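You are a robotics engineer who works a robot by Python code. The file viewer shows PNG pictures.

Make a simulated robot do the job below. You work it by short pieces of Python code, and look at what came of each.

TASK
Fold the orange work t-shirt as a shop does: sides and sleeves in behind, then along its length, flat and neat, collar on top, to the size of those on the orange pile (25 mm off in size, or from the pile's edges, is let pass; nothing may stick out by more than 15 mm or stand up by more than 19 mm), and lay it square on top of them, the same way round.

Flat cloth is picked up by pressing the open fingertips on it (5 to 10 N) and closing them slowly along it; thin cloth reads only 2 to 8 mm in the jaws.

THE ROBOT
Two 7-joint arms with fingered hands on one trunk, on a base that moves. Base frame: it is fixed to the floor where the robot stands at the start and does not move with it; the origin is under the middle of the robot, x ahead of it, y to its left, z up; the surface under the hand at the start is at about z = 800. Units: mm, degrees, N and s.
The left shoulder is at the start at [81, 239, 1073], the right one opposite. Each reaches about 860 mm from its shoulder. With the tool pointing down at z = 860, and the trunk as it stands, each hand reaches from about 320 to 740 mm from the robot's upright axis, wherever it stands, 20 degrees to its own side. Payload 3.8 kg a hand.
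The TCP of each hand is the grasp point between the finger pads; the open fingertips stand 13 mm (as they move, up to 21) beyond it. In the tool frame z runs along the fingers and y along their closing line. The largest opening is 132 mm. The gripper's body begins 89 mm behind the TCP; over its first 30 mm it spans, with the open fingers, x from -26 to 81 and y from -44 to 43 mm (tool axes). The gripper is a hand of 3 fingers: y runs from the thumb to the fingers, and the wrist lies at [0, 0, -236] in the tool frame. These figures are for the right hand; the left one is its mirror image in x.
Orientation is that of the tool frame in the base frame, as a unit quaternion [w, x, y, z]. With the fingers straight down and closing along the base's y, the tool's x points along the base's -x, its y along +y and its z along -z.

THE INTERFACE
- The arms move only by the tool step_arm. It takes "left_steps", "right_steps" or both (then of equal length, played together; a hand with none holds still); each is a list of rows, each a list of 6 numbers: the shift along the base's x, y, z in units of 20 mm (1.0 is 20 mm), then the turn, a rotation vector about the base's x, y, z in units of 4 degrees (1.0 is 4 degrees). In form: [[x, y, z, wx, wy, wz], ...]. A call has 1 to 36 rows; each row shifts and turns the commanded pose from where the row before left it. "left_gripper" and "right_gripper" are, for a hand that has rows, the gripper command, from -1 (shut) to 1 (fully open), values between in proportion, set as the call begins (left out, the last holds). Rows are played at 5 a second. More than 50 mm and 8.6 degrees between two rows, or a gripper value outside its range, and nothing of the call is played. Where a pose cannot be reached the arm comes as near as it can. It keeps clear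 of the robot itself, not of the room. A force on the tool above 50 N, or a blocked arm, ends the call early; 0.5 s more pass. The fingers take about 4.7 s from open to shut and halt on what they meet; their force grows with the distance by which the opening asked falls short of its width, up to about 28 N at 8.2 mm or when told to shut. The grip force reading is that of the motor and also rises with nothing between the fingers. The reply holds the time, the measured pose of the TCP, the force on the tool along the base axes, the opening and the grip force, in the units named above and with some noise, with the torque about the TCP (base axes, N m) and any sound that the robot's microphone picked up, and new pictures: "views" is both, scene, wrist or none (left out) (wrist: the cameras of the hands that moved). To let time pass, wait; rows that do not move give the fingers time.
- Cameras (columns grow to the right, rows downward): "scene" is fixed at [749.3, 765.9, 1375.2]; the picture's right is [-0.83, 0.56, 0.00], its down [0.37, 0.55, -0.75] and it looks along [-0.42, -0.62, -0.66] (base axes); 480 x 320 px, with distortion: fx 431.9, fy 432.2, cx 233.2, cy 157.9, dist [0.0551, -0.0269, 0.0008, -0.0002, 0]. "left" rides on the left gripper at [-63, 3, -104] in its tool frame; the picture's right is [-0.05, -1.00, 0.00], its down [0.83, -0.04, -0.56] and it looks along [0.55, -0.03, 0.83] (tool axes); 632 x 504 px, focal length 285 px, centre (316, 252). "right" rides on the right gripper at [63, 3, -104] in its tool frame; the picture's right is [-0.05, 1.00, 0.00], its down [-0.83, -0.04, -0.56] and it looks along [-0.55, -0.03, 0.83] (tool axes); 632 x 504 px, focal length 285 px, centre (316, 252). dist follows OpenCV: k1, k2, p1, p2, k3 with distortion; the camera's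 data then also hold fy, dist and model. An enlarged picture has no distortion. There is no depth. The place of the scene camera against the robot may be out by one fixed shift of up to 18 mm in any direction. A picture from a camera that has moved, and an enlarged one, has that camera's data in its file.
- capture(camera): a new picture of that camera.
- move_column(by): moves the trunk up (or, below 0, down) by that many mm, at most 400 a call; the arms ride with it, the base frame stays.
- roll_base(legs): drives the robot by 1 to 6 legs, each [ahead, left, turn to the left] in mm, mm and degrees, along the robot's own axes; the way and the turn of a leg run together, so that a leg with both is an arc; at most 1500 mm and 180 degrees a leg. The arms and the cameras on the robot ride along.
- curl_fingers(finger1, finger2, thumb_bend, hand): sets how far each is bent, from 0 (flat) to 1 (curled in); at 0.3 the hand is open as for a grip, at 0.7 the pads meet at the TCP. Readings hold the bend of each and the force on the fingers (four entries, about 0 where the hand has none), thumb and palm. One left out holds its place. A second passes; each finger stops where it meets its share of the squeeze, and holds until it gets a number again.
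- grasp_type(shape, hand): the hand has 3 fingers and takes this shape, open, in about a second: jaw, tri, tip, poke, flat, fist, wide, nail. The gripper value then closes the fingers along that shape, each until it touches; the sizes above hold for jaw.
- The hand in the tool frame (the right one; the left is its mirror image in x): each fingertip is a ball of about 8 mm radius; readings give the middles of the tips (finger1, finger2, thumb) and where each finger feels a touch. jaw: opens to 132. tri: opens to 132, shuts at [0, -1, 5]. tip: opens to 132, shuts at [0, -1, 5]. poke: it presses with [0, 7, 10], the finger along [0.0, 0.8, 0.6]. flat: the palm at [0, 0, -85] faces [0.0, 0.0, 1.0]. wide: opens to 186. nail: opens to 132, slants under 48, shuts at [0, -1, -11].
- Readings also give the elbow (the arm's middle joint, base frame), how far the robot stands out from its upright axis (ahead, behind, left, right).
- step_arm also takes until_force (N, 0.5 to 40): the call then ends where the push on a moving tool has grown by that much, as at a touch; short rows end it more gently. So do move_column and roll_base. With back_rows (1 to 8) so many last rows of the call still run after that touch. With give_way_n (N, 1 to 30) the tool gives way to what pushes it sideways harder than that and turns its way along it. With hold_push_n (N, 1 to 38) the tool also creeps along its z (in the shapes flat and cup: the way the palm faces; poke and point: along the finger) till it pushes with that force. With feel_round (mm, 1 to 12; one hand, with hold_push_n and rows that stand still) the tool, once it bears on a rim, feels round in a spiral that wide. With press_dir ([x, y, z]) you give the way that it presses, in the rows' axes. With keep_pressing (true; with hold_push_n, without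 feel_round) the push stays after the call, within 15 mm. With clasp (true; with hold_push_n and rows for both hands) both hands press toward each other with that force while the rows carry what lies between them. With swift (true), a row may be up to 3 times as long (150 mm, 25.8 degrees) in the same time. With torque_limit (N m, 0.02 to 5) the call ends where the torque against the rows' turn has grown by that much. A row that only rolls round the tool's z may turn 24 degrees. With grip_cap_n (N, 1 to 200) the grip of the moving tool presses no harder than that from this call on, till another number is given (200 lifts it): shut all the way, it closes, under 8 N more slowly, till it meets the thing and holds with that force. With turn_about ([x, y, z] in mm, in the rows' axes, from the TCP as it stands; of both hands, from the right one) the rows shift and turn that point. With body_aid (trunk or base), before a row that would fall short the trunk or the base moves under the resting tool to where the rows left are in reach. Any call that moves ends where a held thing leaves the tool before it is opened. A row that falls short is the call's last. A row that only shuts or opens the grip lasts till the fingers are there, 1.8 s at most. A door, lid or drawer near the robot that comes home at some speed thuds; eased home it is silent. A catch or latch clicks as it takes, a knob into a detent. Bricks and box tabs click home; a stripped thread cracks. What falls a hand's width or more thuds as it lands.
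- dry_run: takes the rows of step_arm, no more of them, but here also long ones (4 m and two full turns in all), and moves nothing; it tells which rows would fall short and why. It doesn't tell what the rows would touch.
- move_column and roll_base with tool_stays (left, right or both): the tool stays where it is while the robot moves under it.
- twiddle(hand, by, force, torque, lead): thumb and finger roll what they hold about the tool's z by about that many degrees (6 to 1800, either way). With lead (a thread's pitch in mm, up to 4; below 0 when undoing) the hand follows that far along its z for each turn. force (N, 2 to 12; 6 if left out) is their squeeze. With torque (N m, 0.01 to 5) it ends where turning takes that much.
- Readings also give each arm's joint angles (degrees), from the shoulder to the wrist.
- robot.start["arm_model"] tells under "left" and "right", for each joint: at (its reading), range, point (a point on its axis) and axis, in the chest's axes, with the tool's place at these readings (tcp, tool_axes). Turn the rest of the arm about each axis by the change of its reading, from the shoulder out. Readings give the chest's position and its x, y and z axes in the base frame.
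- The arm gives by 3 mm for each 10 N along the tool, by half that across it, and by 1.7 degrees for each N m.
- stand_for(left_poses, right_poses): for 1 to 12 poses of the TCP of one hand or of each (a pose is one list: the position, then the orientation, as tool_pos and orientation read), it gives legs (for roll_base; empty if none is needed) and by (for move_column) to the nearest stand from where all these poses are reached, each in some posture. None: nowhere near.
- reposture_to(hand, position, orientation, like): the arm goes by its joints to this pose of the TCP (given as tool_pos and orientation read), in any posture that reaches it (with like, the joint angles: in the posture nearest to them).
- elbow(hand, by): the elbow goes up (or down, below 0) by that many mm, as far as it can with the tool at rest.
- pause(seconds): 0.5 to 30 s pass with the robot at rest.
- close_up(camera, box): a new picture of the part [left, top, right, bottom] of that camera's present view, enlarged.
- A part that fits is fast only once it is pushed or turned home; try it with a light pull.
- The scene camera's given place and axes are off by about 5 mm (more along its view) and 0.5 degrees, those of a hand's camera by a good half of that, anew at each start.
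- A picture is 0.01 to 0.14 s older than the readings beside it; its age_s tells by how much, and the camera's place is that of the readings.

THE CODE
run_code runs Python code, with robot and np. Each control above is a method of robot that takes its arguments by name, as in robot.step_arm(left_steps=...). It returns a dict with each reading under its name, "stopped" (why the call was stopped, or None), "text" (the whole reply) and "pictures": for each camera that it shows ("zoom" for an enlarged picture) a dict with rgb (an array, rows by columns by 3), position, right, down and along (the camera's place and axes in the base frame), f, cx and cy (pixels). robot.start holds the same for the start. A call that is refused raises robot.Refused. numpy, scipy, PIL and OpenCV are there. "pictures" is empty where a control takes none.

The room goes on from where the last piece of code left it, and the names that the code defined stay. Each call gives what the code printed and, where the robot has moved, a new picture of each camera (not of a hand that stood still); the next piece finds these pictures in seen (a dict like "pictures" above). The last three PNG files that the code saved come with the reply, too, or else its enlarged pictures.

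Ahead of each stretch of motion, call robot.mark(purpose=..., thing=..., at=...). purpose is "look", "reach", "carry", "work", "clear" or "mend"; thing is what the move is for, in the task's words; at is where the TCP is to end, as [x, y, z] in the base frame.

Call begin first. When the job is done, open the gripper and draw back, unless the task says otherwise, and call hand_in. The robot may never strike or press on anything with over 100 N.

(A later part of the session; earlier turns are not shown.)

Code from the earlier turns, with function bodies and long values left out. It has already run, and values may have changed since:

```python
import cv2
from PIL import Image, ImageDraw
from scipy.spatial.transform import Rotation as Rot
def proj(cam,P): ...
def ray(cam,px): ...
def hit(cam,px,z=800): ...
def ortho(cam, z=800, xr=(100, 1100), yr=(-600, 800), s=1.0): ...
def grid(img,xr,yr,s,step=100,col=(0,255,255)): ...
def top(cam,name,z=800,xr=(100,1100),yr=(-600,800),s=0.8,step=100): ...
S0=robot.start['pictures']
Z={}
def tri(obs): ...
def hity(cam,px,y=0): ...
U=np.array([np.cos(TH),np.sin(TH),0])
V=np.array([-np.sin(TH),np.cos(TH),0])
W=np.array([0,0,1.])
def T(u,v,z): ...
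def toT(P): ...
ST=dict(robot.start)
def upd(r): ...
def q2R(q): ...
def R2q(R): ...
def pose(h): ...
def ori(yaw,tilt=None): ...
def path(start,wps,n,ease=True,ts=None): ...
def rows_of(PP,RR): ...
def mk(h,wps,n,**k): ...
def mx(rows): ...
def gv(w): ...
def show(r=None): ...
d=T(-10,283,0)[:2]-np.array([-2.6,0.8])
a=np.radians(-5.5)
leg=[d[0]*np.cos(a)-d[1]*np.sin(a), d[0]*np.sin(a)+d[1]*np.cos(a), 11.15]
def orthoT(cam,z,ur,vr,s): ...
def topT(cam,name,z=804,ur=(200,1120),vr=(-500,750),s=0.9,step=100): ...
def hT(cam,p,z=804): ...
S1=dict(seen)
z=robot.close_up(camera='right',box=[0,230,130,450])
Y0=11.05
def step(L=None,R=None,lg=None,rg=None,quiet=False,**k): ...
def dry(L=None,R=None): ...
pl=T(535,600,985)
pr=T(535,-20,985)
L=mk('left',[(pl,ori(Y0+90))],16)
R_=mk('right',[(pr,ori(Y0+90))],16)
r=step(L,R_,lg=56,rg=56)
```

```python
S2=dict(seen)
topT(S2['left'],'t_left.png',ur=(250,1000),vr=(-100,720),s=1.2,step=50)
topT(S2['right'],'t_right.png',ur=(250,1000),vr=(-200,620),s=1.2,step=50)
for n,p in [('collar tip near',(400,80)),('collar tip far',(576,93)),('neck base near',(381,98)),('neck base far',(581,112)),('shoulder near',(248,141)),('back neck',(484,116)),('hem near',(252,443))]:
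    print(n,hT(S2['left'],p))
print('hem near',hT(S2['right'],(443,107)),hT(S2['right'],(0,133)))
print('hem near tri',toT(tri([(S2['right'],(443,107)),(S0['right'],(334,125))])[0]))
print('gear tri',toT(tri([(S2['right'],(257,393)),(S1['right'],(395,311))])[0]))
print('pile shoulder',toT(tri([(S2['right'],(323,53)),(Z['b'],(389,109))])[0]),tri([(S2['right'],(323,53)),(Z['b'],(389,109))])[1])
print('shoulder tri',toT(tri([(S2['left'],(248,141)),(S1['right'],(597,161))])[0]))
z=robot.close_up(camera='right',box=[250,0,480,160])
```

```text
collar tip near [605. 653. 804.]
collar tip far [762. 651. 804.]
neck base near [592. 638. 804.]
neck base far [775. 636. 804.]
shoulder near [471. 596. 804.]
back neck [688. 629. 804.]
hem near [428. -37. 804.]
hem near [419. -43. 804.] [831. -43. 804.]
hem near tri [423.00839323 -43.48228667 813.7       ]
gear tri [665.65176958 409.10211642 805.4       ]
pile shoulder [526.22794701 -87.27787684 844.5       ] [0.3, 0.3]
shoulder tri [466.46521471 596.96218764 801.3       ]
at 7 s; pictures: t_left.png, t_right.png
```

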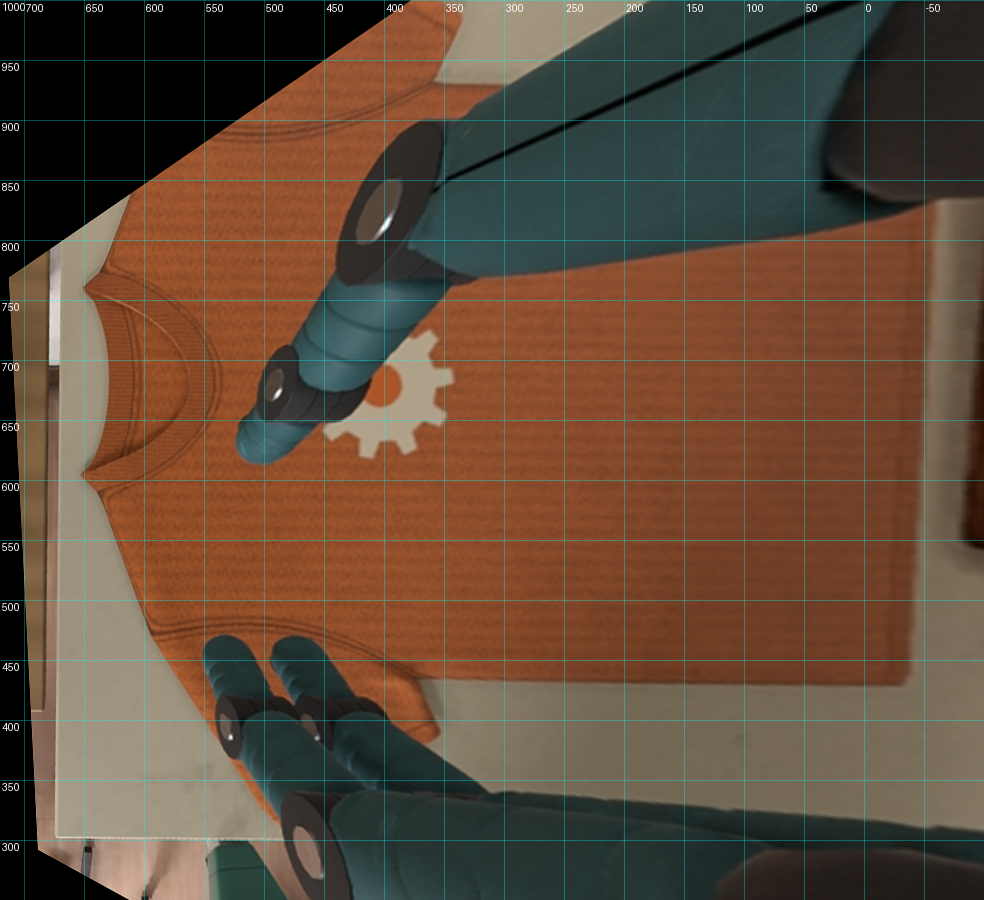

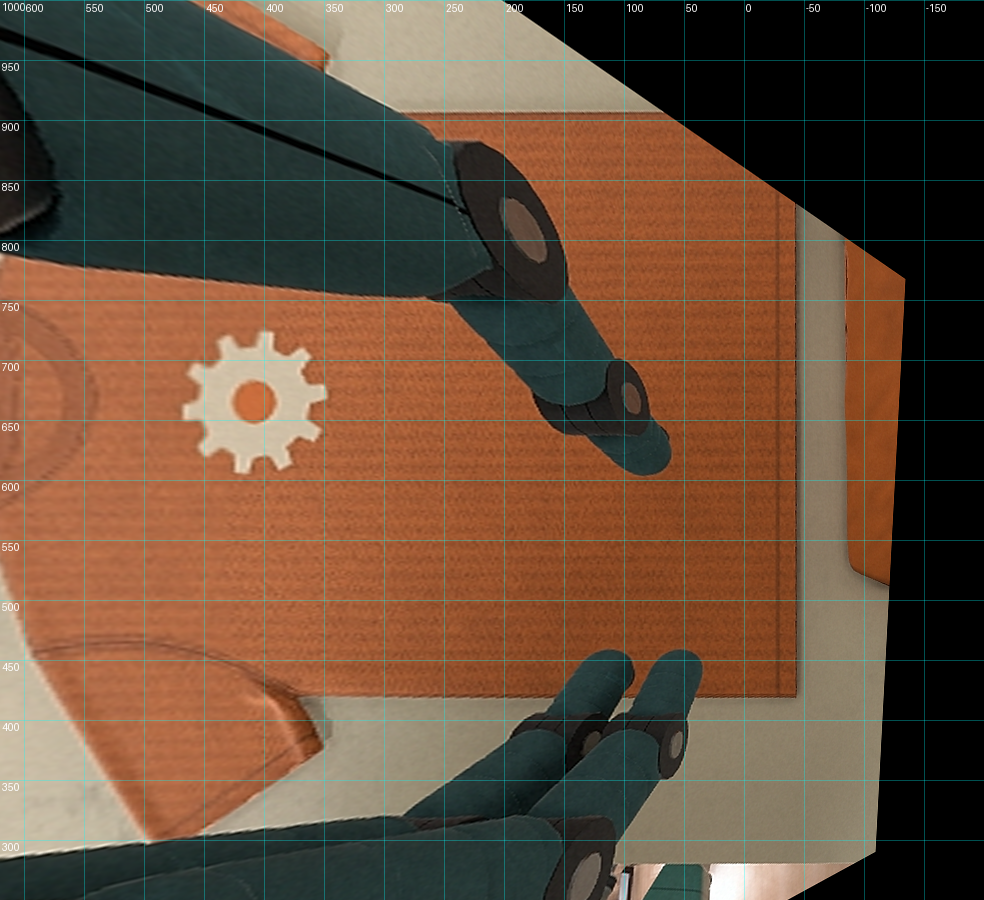

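```python
def tips(h):
    p,R=pose(h); return p+R.apply(np.array(ST[h+'_fingertips'],float))
def overlay(cam,h,name,box=None,sc=3,pts=()):
    im=Image.fromarray(cam['rgb']).resize((cam['rgb'].shape[1]*sc,cam['rgb'].shape[0]*sc),Image.BICUBIC); d=ImageDraw.Draw(im)
    if h:
      for t in tips(h):
        c=(proj(cam,t)+0.5)*sc; rr=cam['f']*8/((t-cam['position'])@cam['along'])*sc
        d.ellipse([c[0]-rr,c[1]-rr,c[0]+rr,c[1]+rr],outline=(255,255,0))
    for t in pts:
        c=(proj(cam,t)+0.5)*sc; d.ellipse([c[0]-3,c[1]-3,c[0]+3,c[1]+3],outline=(0,255,255))
    if box: im=im.crop([b*sc for b in box])
    im.save(name)
overlay(S2['left'],'left','ol.png',box=[170,150,480,320]); overlay(S2['right'],'right','or.png',box=[170,150,480,320])
Z['h']=robot.close_up(camera='scene',box=[300,0,480,200])['pictures']['zoom']
Image.fromarray(Z['h']['rgb']).resize((960,640),Image.BICUBIC).save('body.png')
```

```text
at 7 s; pictures: ol.png, or.png, body.png
```

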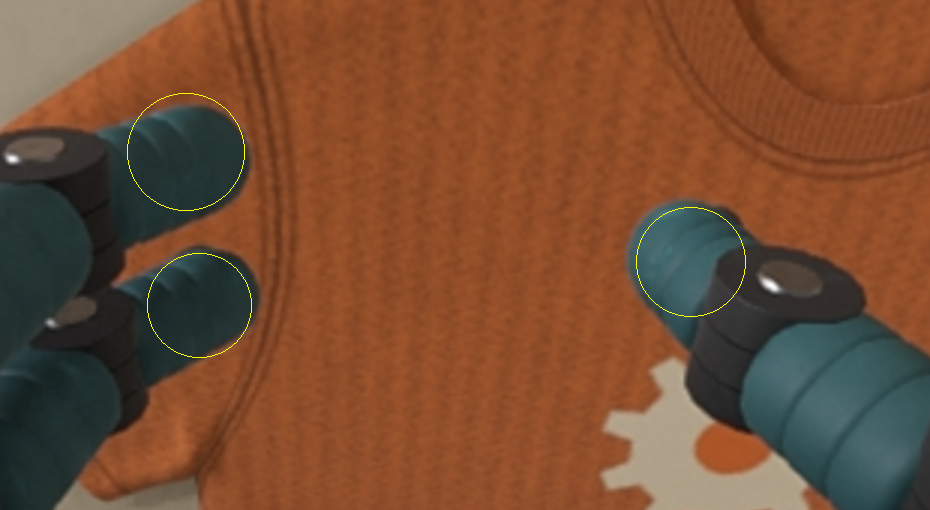

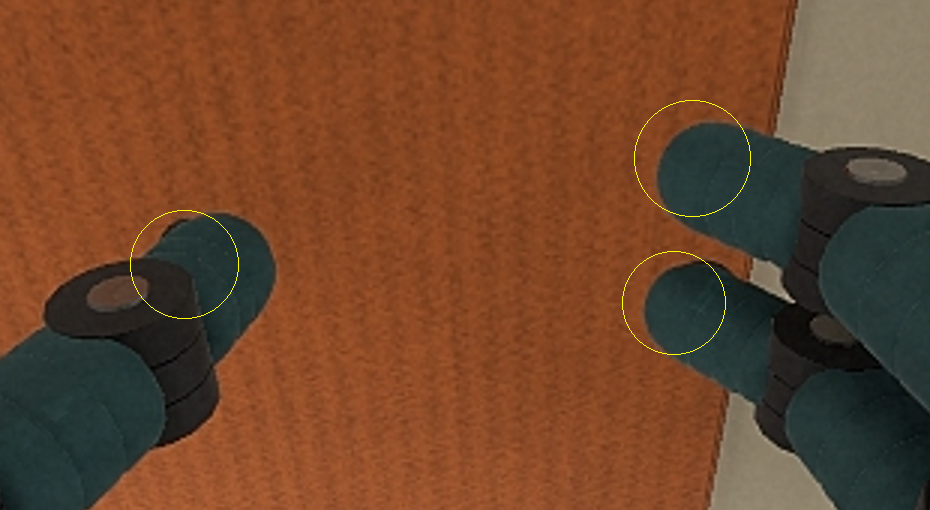

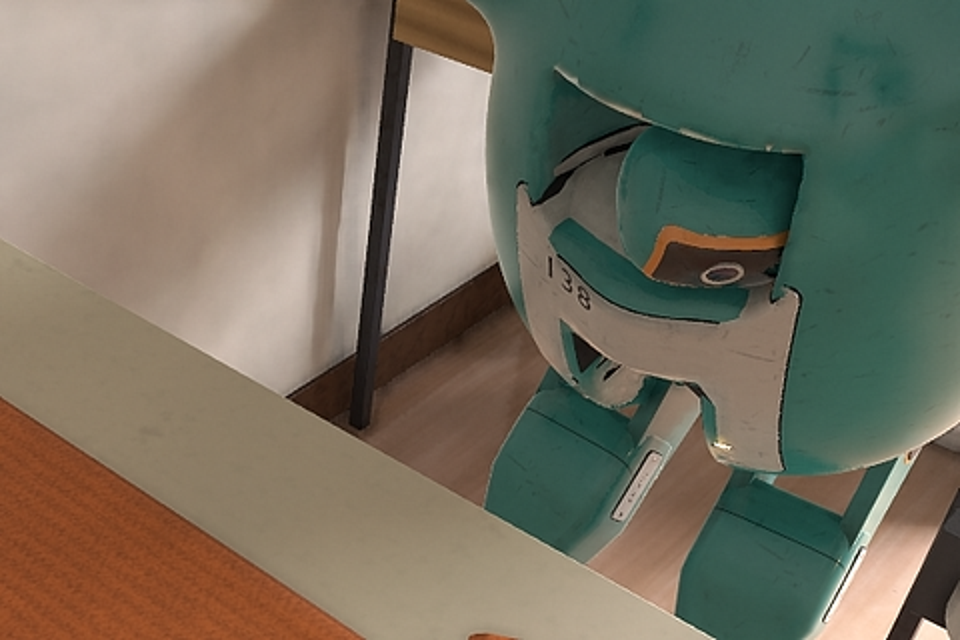

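```python
def fix(cam,h):
    c=dict(cam)
    if h=='right': c['position']=c['position']-4.2*c['right']-1.3*c['down']
    return c
print(ST['left_fingertips'],ST['right_fingertips'])
pl=T(546,594,838); pr=T(533.5,-20,838)
L=mk('left',[(pl,ori(Y0+90))],8); R_=mk('right',[(pr,ori(Y0+90))],8)
robot.mark(purpose='reach',thing='orange work t-shirt: near fold line at shoulder and hem',at=[float(x) for x in T(546,594,822)])
r=step(L,R_,lg=50,rg=50,views='wrist')
print(ST['left_fingertips'],ST['right_fingertips'])
def mark_tips(im,h,ur,vr,s):
    d=ImageDraw.Draw(im)
    for t in tips(h):
        q=toT(t); x=(vr[1]-q[1])*s; y=(ur[1]-q[0])*s; d.ellipse([x-8*s,y-8*s,x+8*s,y+8*s],outline=(255,255,0))
    return im
def near(h,cam,name,z=804,rad=130,s=3):
    q=toT(ST[h+'_tool_pos']); ur=(round(q[0]-rad),round(q[0]+rad)); vr=(round(q[1]-rad),round(q[1]+rad))
    im=grid(orthoT(fix(cam,h),z,ur,vr,s),ur,vr,s,20); mark_tips(im,h,ur,vr,s).save(name)
near('left',r['pictures']['left'],'nl.png'); near('right',r['pictures']['right'],'nr.png')
S3=r['pictures']
```

```text
[[-13.0, 34.8, 5.2], [12.2, 35.5, 4.9], [0.4, -37.9, 4.3]] [[12.4, 35.8, 4.8], [-11.9, 35.8, 5.5], [-0.5, -37.7, 4.2]]
t 9.1 stopped None
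left uvz [546.  592.9 837.8] F [0.  0.1 0.2] w 51.2 gf 0.0 ff [0.0, 0.0, 0.0, 0.0, 0.0, 0.0] J [92.1, 73.5, -62.4, 91.0, -90.4, 88.5, 38.9]
right uvz [534.4 -20.1 837.6] F [-0.1  0.   0. ] w 49.8 gf 0.0 ff [0.1, 0.0, 0.1, 0.0, 0.0, 0.0] J [93.2, 75.4, -64.8, 95.1, 90.7, -87.2, -138.0]
[[-11.5, 34.4, 4.6], [12.0, 34.0, 4.9], [0.2, -34.5, 3.8]] [[11.7, 33.7, 5.0], [-12.0, 32.9, 5.6], [0.5, -33.8, 4.0]]
at 9 s; pictures: scene, right, left, nl.png, nr.png
```

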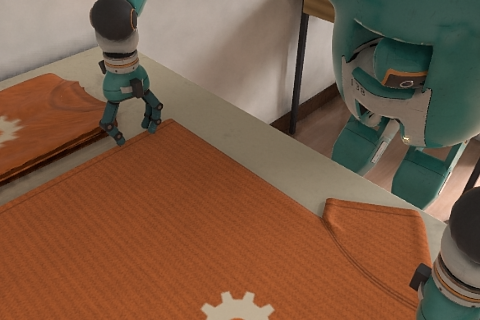

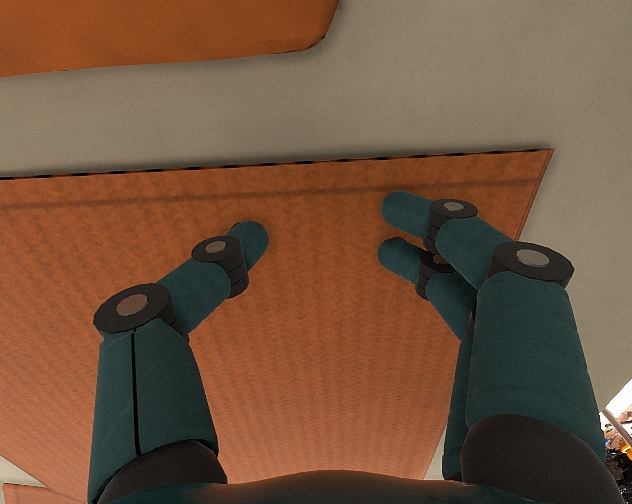

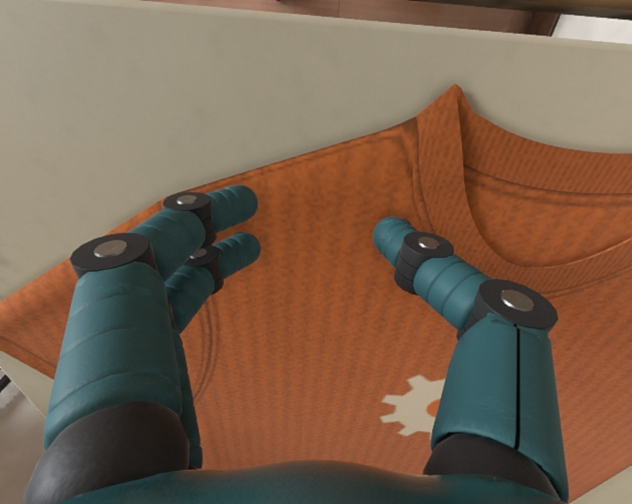

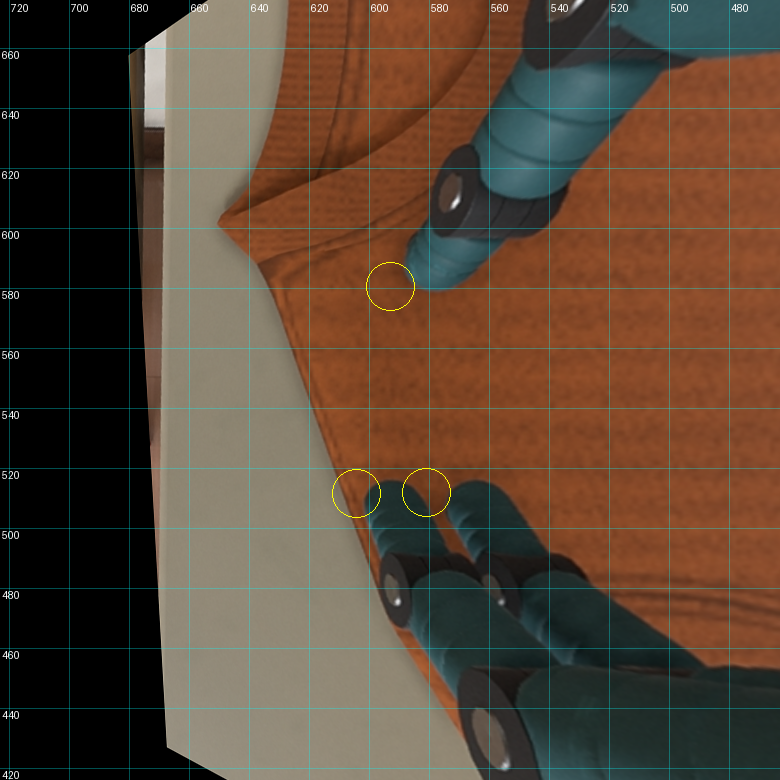

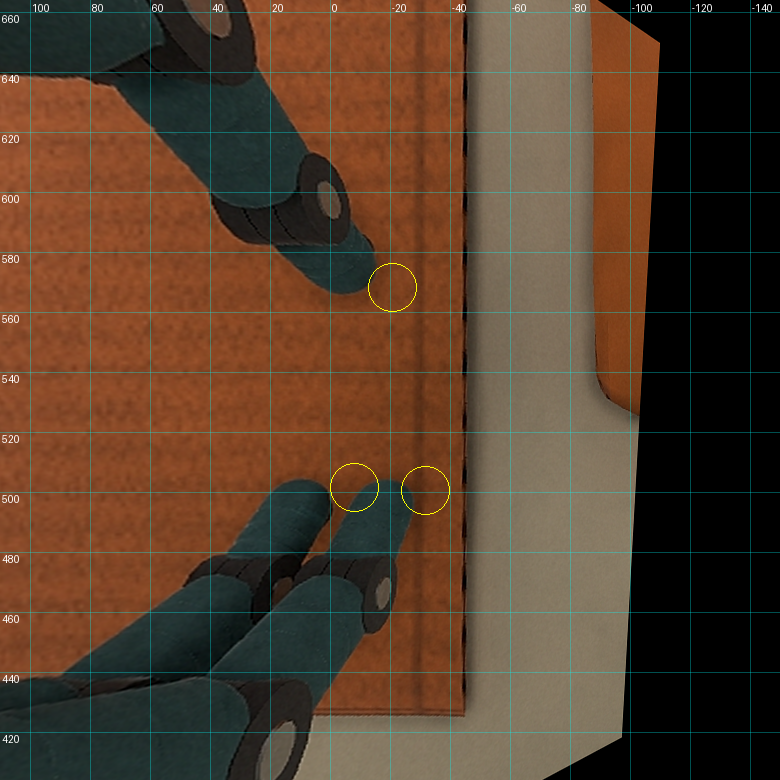

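```python
pl=T(542.5,593,820); pr=T(534.5,-22,820)
L=mk('left',[(pl,ori(Y0+90))],4); R_=mk('right',[(pr,ori(Y0+90))],4)
r=step(L,R_,until_force=4)
ZR=[[0,0,0,0,0,0]]
r=step(ZR*4,ZR*4,hold_push_n=7); print(r['text'][:600])
```

```text
t 10.4 stopped None
left uvz [543.  593.4 820.5] F [-0.3  0.2  0.1] w 51.2 gf 0.0 ff [0.0, 0.1, 0.0, 0.0, 0.0, 0.0] J [90.5, 73.0, -63.0, 91.3, -91.5, 87.0, 38.8]
right uvz [534.6 -22.2 820.6] F [ 0.  -0.3  0.1] w 49.8 gf 0.1 ff [0.0, 0.0, 0.0, 0.0, 0.0, 0.0] J [91.1, 75.3, -65.0, 95.1, 89.6, -84.8, -138.9]
t 11.8 stopped None
left uvz [543.  593.5 816.9] F [-0.5  0.5  7.9] w 50.2 gf 0.1 ff [0.1, 0.0, 0.1, 0.0, 0.0, 0.1] J [90.0, 72.9, -63.0, 91.4, -91.9, 86.3, 38.8]
right uvz [534.3 -22.2 816.6] F [ 0.2 -0.6  7.8] w 50.0 gf 0.1 ff [0.0, 0.0, 0.0, 0.0, 0.0, 0.0] J [90.8, 74.9, -65.1, 94.6, 89.4, -84.6, -139.1]
time: 11.8
left_tool_pos: [419.2, 686.6, 816.9]
left_orientation: [-0.003, 0.77, -0.638, 0.0]
left_force: [-0.6, 0.4, 7.9]
left_mean force: [-0.42, 0.25, 4.93]
left_torque: [-0.01, -0.18, 0.0]
left_width: 50.2
left_gripper_force: 0.1
left_shape: jaw
left_bend: [0.55, 0.55, 0.55]
left_finger forces: [0.1, 0.0, 0.1, 0.0, 0.0, 0.1]
left_fingertips: [[-11.5, 34.4, 4.6], [11.9, 33.3, 4.5], [0.2, -34.5, 3.8]]
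left_joint angles: [90.0, 72.9, -63.0, 91.4, -91.9, 86.3, 38.8]
left_elbow: [143.2, 799.0, 1073.1]
right_tool_pos: [528.7, 80.6, 816.6]
right_orientation: [-0.002, 0.774, -0.633, 0.001]
right_f
at 12 s; pictures: scene, right, left
```

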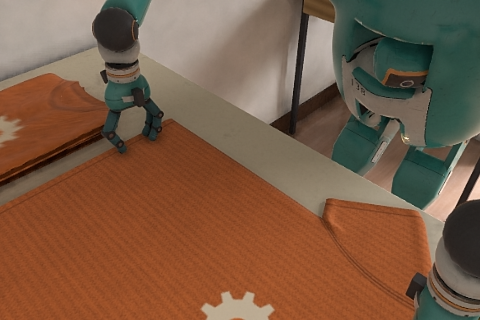

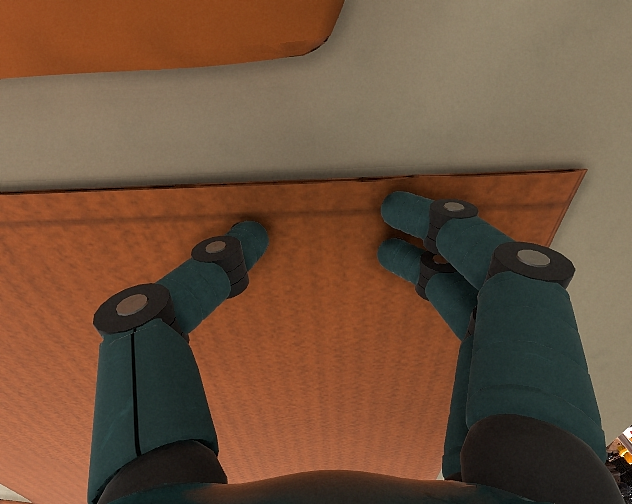

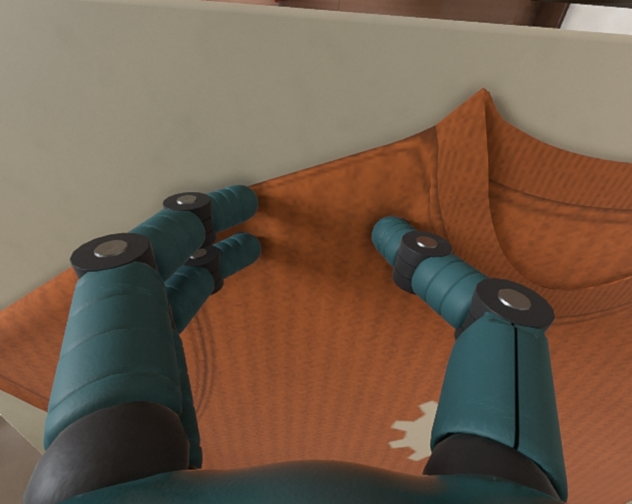

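```python
robot.mark(purpose='work',thing='orange work t-shirt: pinch at shoulder and hem',at=[float(x) for x in ST['left_tool_pos']])
r=step(ZR*11,ZR*11,lg=0,rg=0,hold_push_n=7)
print(ST['left_fingertips'],ST['right_fingertips'])
for h in('left','right'):
    z=robot.close_up(camera=h,box=[200,130,440,320])['pictures']['zoom']; Image.fromarray(z['rgb']).save(f'z{h}.png')
```

```text
t 16.8 stopped None
left uvz [542.5 593.  817. ] F [-0.4  0.1  7.3] w 0.0 gf 28.2 ff [0.1, 0.1, 0.1, 0.1, 0.0, 0.0] J [90.1, 72.8, -63.1, 91.3, -91.8, 86.6, 38.9]
right uvz [534.4 -21.7 817. ] F [-0.5 -0.6  6.9] w 0.0 gf 28.2 ff [0.0, 0.0, 0.1, 0.1, 0.0, 0.1] J [90.7, 74.9, -65.0, 94.6, 89.5, -84.6, -139.2]
[[-11.7, 7.5, 5.8], [11.7, 8.5, 5.2], [0.5, -9.8, 4.7]] [[12.3, 7.0, 5.0], [-12.1, 7.3, 5.5], [-0.6, -11.3, 4.9]]
at 18 s; pictures: scene, right, left, zleft.png, zright.png
```

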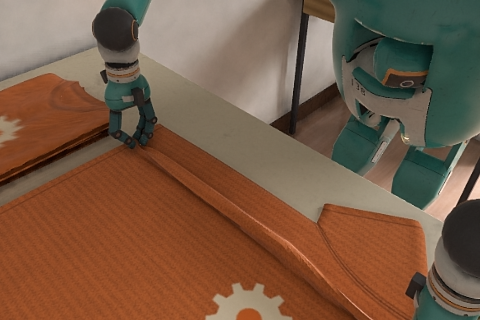

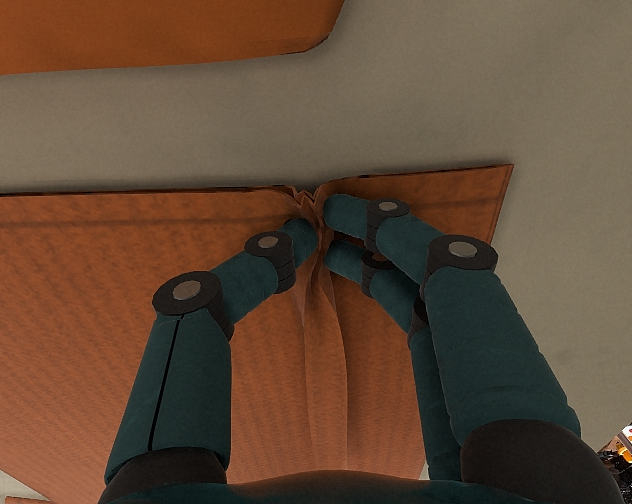

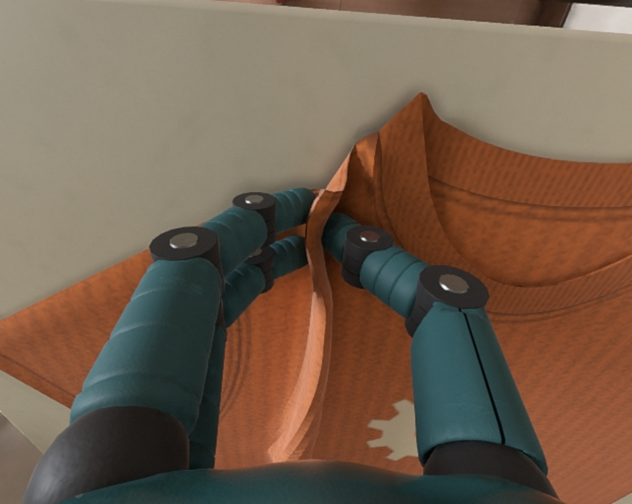

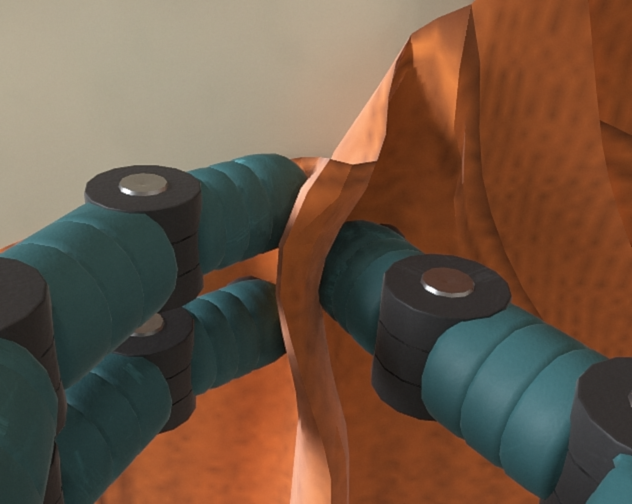

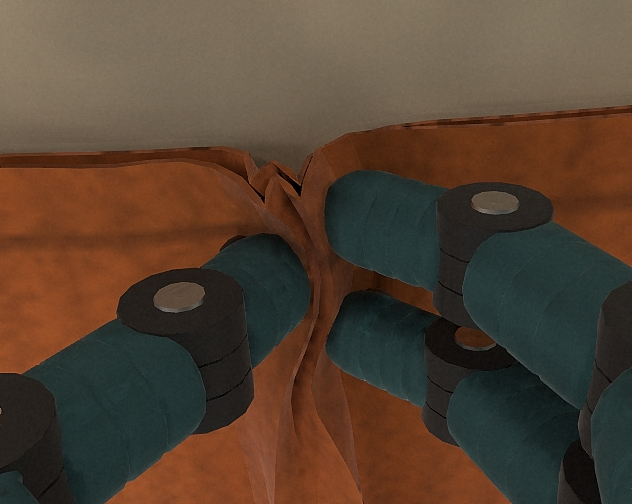

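```python
def tl(deg,yaw=90): return ori(Y0+yaw,tilt=-deg*V)   # positive: fingers point forward (+u)
print(tl(30).apply([0,0,1]))
def both(wl,wr,n,**k): return mk('left',wl,n,**k),mk('right',wr,n,**k)
for u,z,t in [(300,1330,30),(300,1330,60),(260,1330,45),(260,1330,0),(260,1190,30),(260,1190,0),(480,1000,0),(680,820,0),(660,820,-15)]:
    L,R_=both([(T(500,593,1000),tl(t/3)),(T(u+4,593,z),tl(t))],[(T(492,-22,1000),tl(t/3)),(T(u-4,-22,z),tl(t))],20)
    print((u,z,t),dry(L,R_)[:420],'\n')
```

```text
[ 0.49073015  0.09583278 -0.8660254 ]
(300, 1330, 30) left hand would fall short: row 16, 17, 18, 19, 20 (row 16: joint 1, 6 at its end (1 is at the shoulder); short by 11.0 mm and 0.0 degrees; another posture of the arm reaches the last pose; with body_aid the robot looks for a place from which the rows are in reach)
right hand would fall short: row 16, 17, 18, 19, 20 (row 16: joint 1, 6 at its end (1 is at the shoulder); short by 19.0 mm and 1.0 degrees; another postu 

(300, 1330, 60) every row is in reach 

(260, 1330, 45) left hand would fall short: row 17, 18, 19, 20 (row 17: joint 1, 6 at its end (1 is at the shoulder); short by 19.0 mm and 1.0 degrees; another posture of the arm reaches the last pose; with body_aid the robot looks for a place from which the rows are in reach)
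right hand would fall short: row 17, 18, 19, 20 (row 17: joint 1, 6 at its end (1 is at the shoulder); short by 29.0 mm and 2.0 degrees; another posture of th 

(260, 1330, 0) left hand would fall short: row 14, 15, 16, 17, 18, 19, 20 (row 14: joint 1, 6 at its end (1 is at the shoulder); short by 35.0 mm and 0.0 degrees; the last pose is in reach with the trunk moved by 100.0 mm; with body_aid the robot looks for a place from which the rows are in reach)
right hand would fall short: row 14, 15, 16, 17, 18, 19, 20 (row 14: joint 1, 6 at its end (1 is at the shoulder); short by 37.0 mm and  

(260, 1190, 30) right hand would fall short: row 20 (row 20: joint 1, 6 at its end (1 is at the shoulder); short by 7.0 mm and 0.0 degrees; another posture of the arm reaches the last pose; with body_aid the robot looks for a place from which the rows are in reach) 

(260, 1190, 0) left hand would fall short: row 17, 18, 19, 20 (row 17: joint 1, 6 at its end (1 is at the shoulder); short by 19.0 mm and 0.0 degrees; another posture of the arm reaches the last pose; with body_aid the robot looks for a place from which the rows are in reach)
right hand would fall short: row 17, 18, 19, 20 (row 17: joint 1, 6 at its end (1 is at the shoulder); short by 21.0 mm and 0.0 degrees; another posture of th 

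(480, 1000, 0) every row is in reach 

(680, 820, 0) every row is in reach 

(660, 820, -15) left hand would fall short: row 19, 20 (row 19: the arm is stretched; short by 23.0 mm and 1.0 degrees; no clear posture reaches the last pose from here; it does with the base 100.0 mm ahead and 0.0 to the left; it does with the tool turned by [6.0, -29.0, 0.0] degrees about the base axes; with body_aid the robot looks for a place from which the rows are in reach)
right hand would fall short: row 19, 20 (row 19: join
at 21 s; pictures: scene
```

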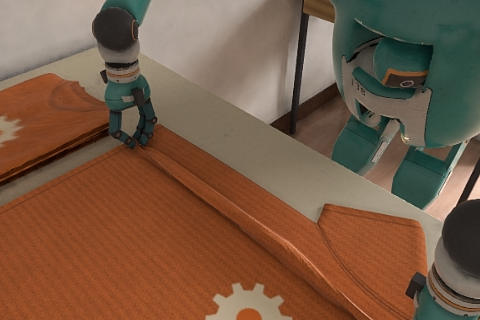

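```python
robot.mark(purpose='work',thing='orange work t-shirt: lift by the fold line to turn it over',at=[float(x) for x in T(304,594,1330)])
L,R_=both([(T(538,594,900),tl(3)),(T(505,594,1020),tl(15))],[(T(530,-23,900),tl(3)),(T(497,-23,1020),tl(15))],12)
r=step(L,R_)
print(ST['left_fingertips'],ST['right_fingertips'])
```

```text
t 24.0 stopped None
left uvz [ 505.   594.4 1016.7] F [ 0.2 -0.6 -0.3] w 0.0 gf 27.5 ff [0.0, 0.0, 0.0, 0.1, 0.0, 0.1] J [102.1, 88.5, -49.8, 108.9, -84.1, 96.2, 46.8]
right uvz [ 496.1  -23.3 1015.5] F [ 0.1  0.7 -0.6] w 0.0 gf 28.1 ff [0.1, 0.0, 0.0, 0.1, 0.0, 0.0] J [102.9, 89.7, -50.7, 111.4, 96.9, -96.1, -130.9]
[[-11.7, 7.5, 5.8], [11.7, 8.5, 5.2], [0.5, -9.8, 4.7]] [[12.3, 7.0, 5.0], [-12.1, 7.3, 5.5], [-0.6, -11.3, 4.9]]
at 24 s; pictures: scene, right, left
```

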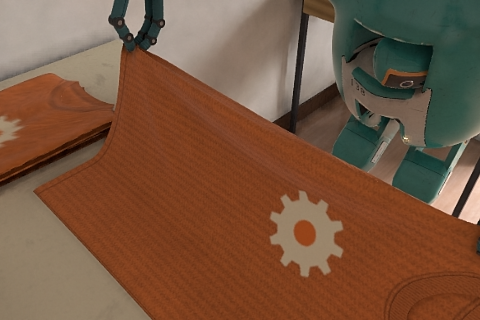

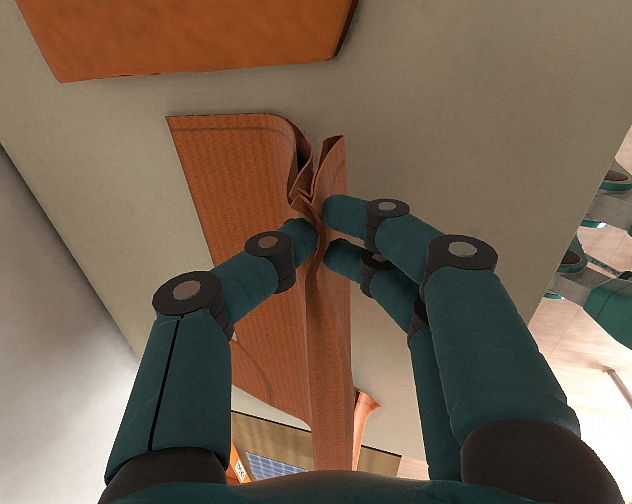

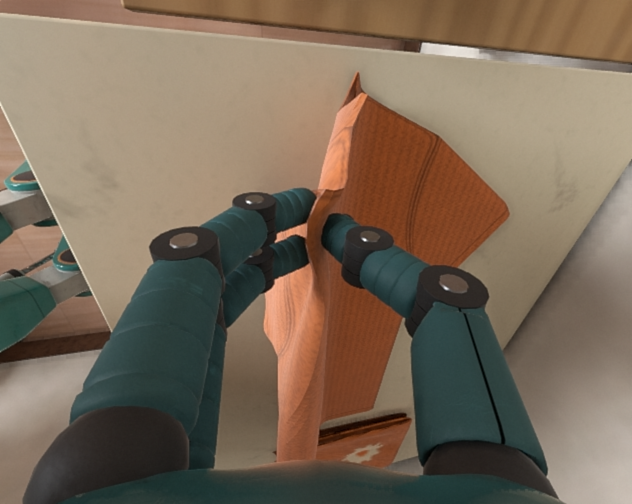

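```python
L,R_=both([(T(420,595,1180),tl(38)),(T(314,595,1335),tl(62))],[(T(412,-24,1180),tl(38)),(T(306,-24,1335),tl(62))],16)
print(mx(L),dry(L,R_))
r=step(L,R_)
```

```text
(np.float64(29.4), np.float64(3.8)) every row is in reach
t 28.2 stopped None
left uvz [ 313.6  595.1 1335.4] F [ 1.  -1.  -0.6] w 0.0 gf 28.3 ff [0.1, 0.1, 0.1, 0.0, 0.0, 0.1] J [151.0, 100.4, -34.3, 120.8, -76.8, 115.5, 56.3]
right uvz [ 307.   -24.4 1335.3] F [ 0.5  0.3 -0.6] w 0.0 gf 28.0 ff [0.1, 0.1, 0.0, 0.0, 0.1, 0.0] J [160.4, 101.0, -43.1, 122.1, 104.7, -115.0, -121.8]
at 28 s; pictures: scene, right, left
```

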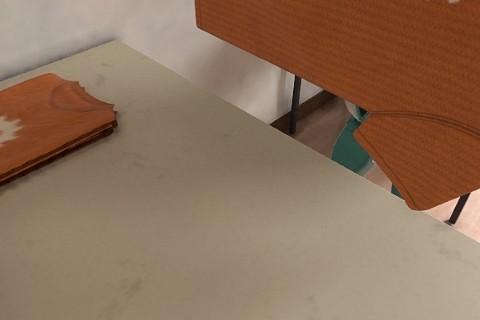

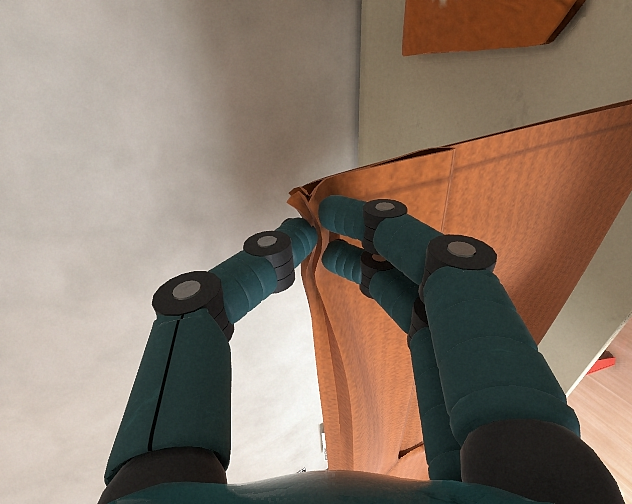

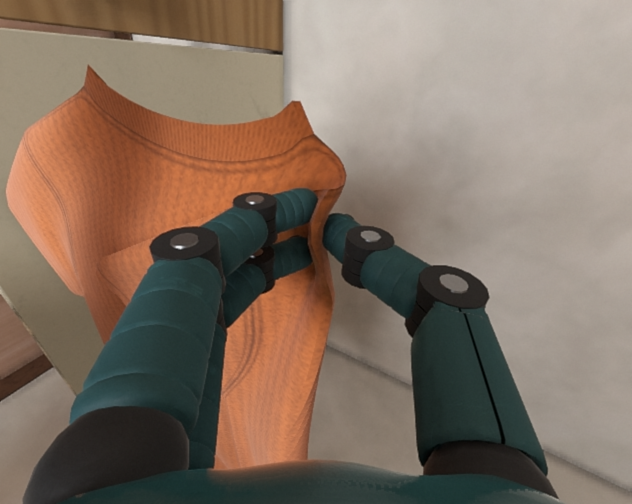

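```python
from scipy.optimize import least_squares
bx,by,bh=-63,272.5,11.3
Rb=Rot.from_euler('z',bh,degrees=True)
def sym(pa,pb):
    f=lambda p: np.r_[proj(Z['h'],Rb.apply([p[0],-p[1],p[2]])+[bx,by,0])-np.array(pa)/2, proj(Z['h'],Rb.apply([p[0],p[1],p[2]])+[bx,by,0])-np.array(pb)/2]
    s=least_squares(f,[100,80,850]); return s.x.round(),np.abs(s.fun).max().round(1)
print(sym((520,183),(795,290)),sym((555,68),(803,153)),sym((575,385),(785,472)),sym((535,205),(775,298)))
print('knees',sym((487,500),(680,600)))
c=seen['scene']
d=ray(c,(417,210))
for v in (470,480,490): print(toT(c['position']+d*(v-c['position']@V)/(d@V)).round())
d=ray(c,(196,27))
for v in (-45,): print('hem corner',toT(c['position']+d*(v-c['position']@V)/(d@V)).round())
for t in (0,10,20):
  for u in (780,830):
    print(t,u,robot.stand_for(left_poses=[[*map(float,T(u,595,818)),*map(float,R2q(tl(t)))]],right_poses=[[*map(float,T(u,-24,818)),*map(float,R2q(tl(t)))]])['text'][:300])
```

```text
(array([142.,  95., 934.]), np.float64(0.8)) (array([ 154.,   79., 1020.]), np.float64(0.2)) (array([  2.,  89., 705.]), np.float64(2.9)) (array([137.,  84., 920.]), np.float64(1.2))
knees (array([122.,  83., 654.]), np.float64(1.3))
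[283. 470. 798.]
[327. 480. 840.]
[370. 490. 882.]
hem corner [336. -45. 992.]
0 780 legs: [[150.0, 0.0, 0.0]]
by: 0.0
0 830 legs: None
by: None
10 780 legs: [[150.0, 0.0, 0.0]]
by: 0.0
10 830 legs: [[150.0, 0.0, 0.0]]
by: 0.0
20 780 legs: [[150.0, 0.0, 0.0]]
by: 0.0
20 830 legs: [[150.0, 0.0, 0.0]]
by: 0.0
at 30 s; pictures: scene
```

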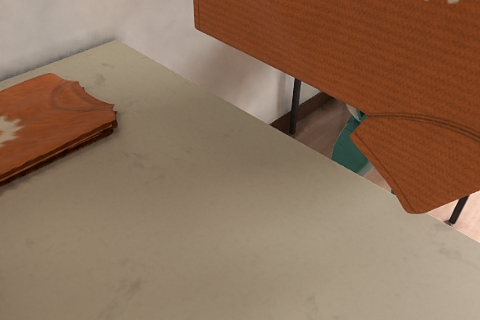

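```python
def W2(lst,vl=595,vr=-24,du=3.5):
    return [(T(u+du,vl,z),tl(t)) for u,z,t in lst],[(T(u-du,vr,z),tl(t)) for u,z,t in lst]
robot.mark(purpose='work',thing='orange work t-shirt: lay face down with the first side folded in',at=[float(x) for x in T(823,595,818)])
L,R_=both(*W2([(335,1278,56),(415,1205,46),(520,1105,33),(585,1048,25)]),20)
print(mx(L),dry(L,R_))
r=step(L,R_)
```

```text
(np.float64(25.6), np.float64(2.3)) every row is in reach
t 34.6 stopped None
left uvz [ 589.   594.9 1047.6] F [ 0.1 -0.9 -0.2] w 0.0 gf 28.6 ff [0.1, 0.0, 0.1, 0.0, 0.0, 0.0] J [116.9, 84.5, -65.2, 97.3, -90.0, 86.7, 40.7]
right uvz [ 581.1  -23.8 1047.8] F [-0.2  0.5 -0.4] w 0.0 gf 28.5 ff [0.1, 0.1, 0.0, 0.0, 0.0, 0.1] J [120.7, 86.3, -70.2, 100.3, 91.3, -85.3, -136.8]
at 35 s; pictures: scene, right, left
```

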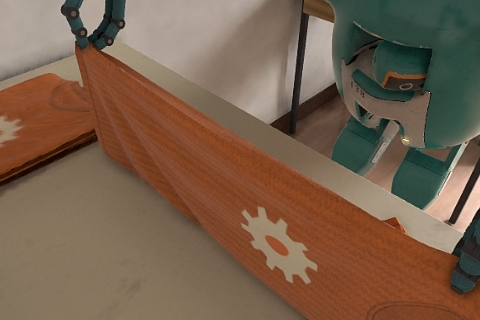

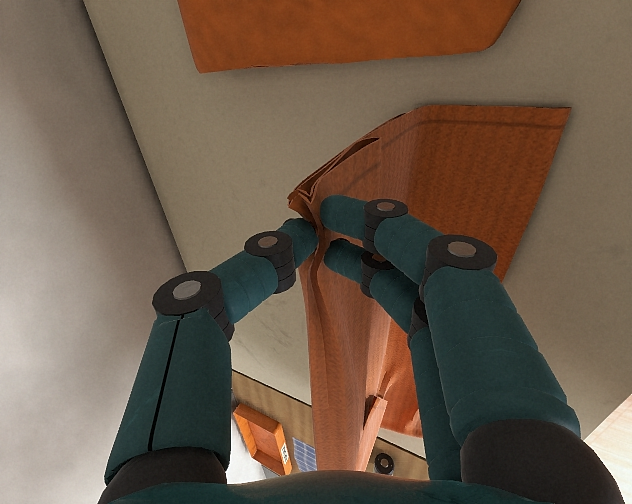

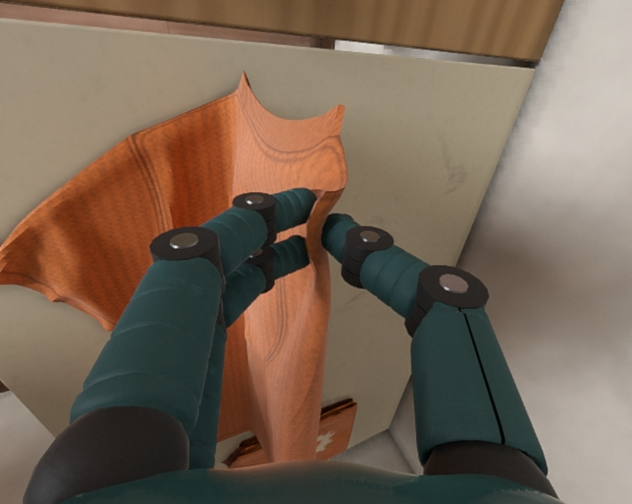

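```python
for h,b in(('left',[0,100,260,360]),('right',[330,330,470,470]),('scene',[340,180,480,280])):
    z=robot.close_up(camera=h,box=b)['pictures']['zoom']; Image.fromarray(z['rgb']).save(f'z{h}.png')
print('hem near corner',hT(fix(seen['right'],'right'),(571,108)),'shoulder',hT(seen['left'],(134,134)),'tip',hT(seen['left'],(0,270)),hT(seen['left'],(110,331)))
```

```text
hem near corner [458. -44. 804.] shoulder [511. 590. 804.] tip [360. 468. 804.] [419. 351. 804.]
at 35 s; pictures: zleft.png, zright.png, zscene.png
```

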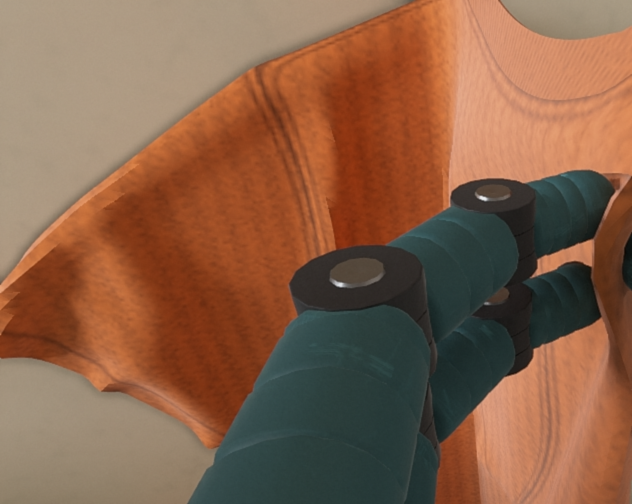

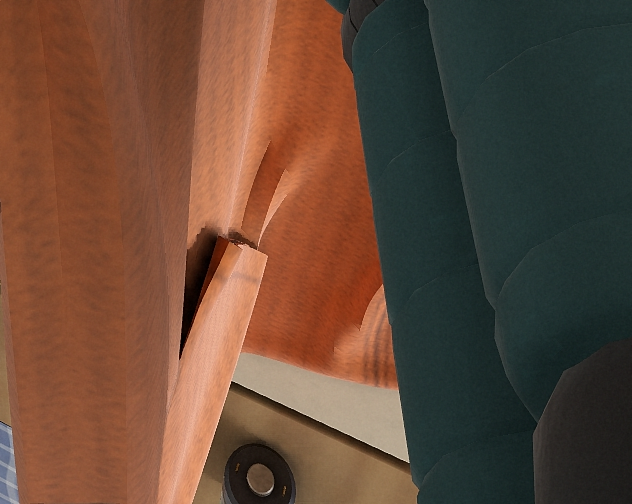

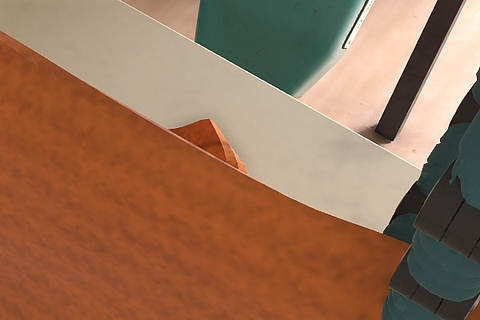

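```python
r=robot.roll_base(legs=[[120,0,0]],tool_stays='both'); show(r); print(ST['robot x, y, heading'],toT([*ST['robot x, y, heading'][:2],0]),ST['chest position'])
L,R_=both(*W2([(680,985,20),(765,905,15),(808,858,14),(828,824,14)]),18)
print(mx(L),dry(L,R_))
```

```text
t 38.8 stopped None
left uvz [ 589.1  596.4 1047.7] F [ 0.2 -0.7 -0.4] w 0.0 gf 28.2 ff [0.0, 0.0, 0.0, 0.1, 0.0, 0.1] J [115.0, 101.2, -59.4, 122.5, -81.9, 87.3, 51.0]
right uvz [ 582.2  -23.1 1047.9] F [ 0.2  0.4 -0.6] w 0.0 gf 28.0 ff [0.0, 0.0, 0.1, 0.0, 0.0, 0.0] J [120.0, 102.5, -64.1, 125.1, 98.4, -87.0, -126.7]
[53.9, 296.2, 11.3] [109.67204711 280.37776674   0.        ] [95.1, 307.0, 1077.8]
(np.float64(23.7), np.float64(1.0)) every row is in reach
at 39 s; pictures: scene
```

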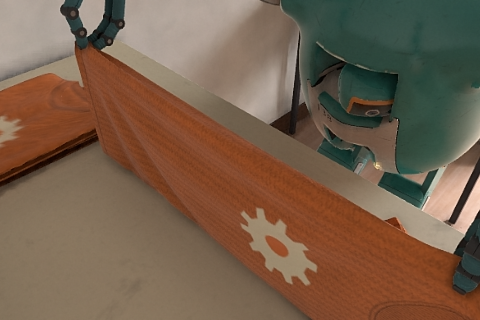

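```python
L,R_=both(*W2([(680,985,20),(765,905,15),(815,850,12)],vl=596,vr=-23.5),16)
print(mx(L),dry(L,R_))
r=step(L,R_,views='both')
P=r['pictures']
topT(fix(P['right'],'right'),'t_right.png',ur=(300,950),vr=(-150,700),s=1.2,step=50)
topT(P['left'],'t_left.png',ur=(300,950),vr=(-150,700),s=1.2,step=50)
topT(P['scene'],'t_scene.png',ur=(300,950),vr=(-150,700),s=1.2,step=50)
```

```text
(np.float64(24.3), np.float64(1.0)) every row is in reach
t 44.0 stopped None
left uvz [818.9 595.1 849.9] F [-0.1 -0.5  0. ] w 0.0 gf 28.3 ff [0.2, 0.0, 0.0, 0.0, 0.1, 0.1] J [104.9, 57.0, -71.4, 55.1, -93.5, 78.0, 21.4]
right uvz [811.5 -24.  850.5] F [-0.2  0.4 -0.1] w 0.0 gf 28.4 ff [0.0, 0.0, 0.0, 0.1, 0.1, 0.1] J [105.8, 60.2, -75.1, 60.3, 88.6, -76.4, -155.0]
at 44 s; pictures: scene, right, left, t_right.png, t_left.png, t_scene.png
```

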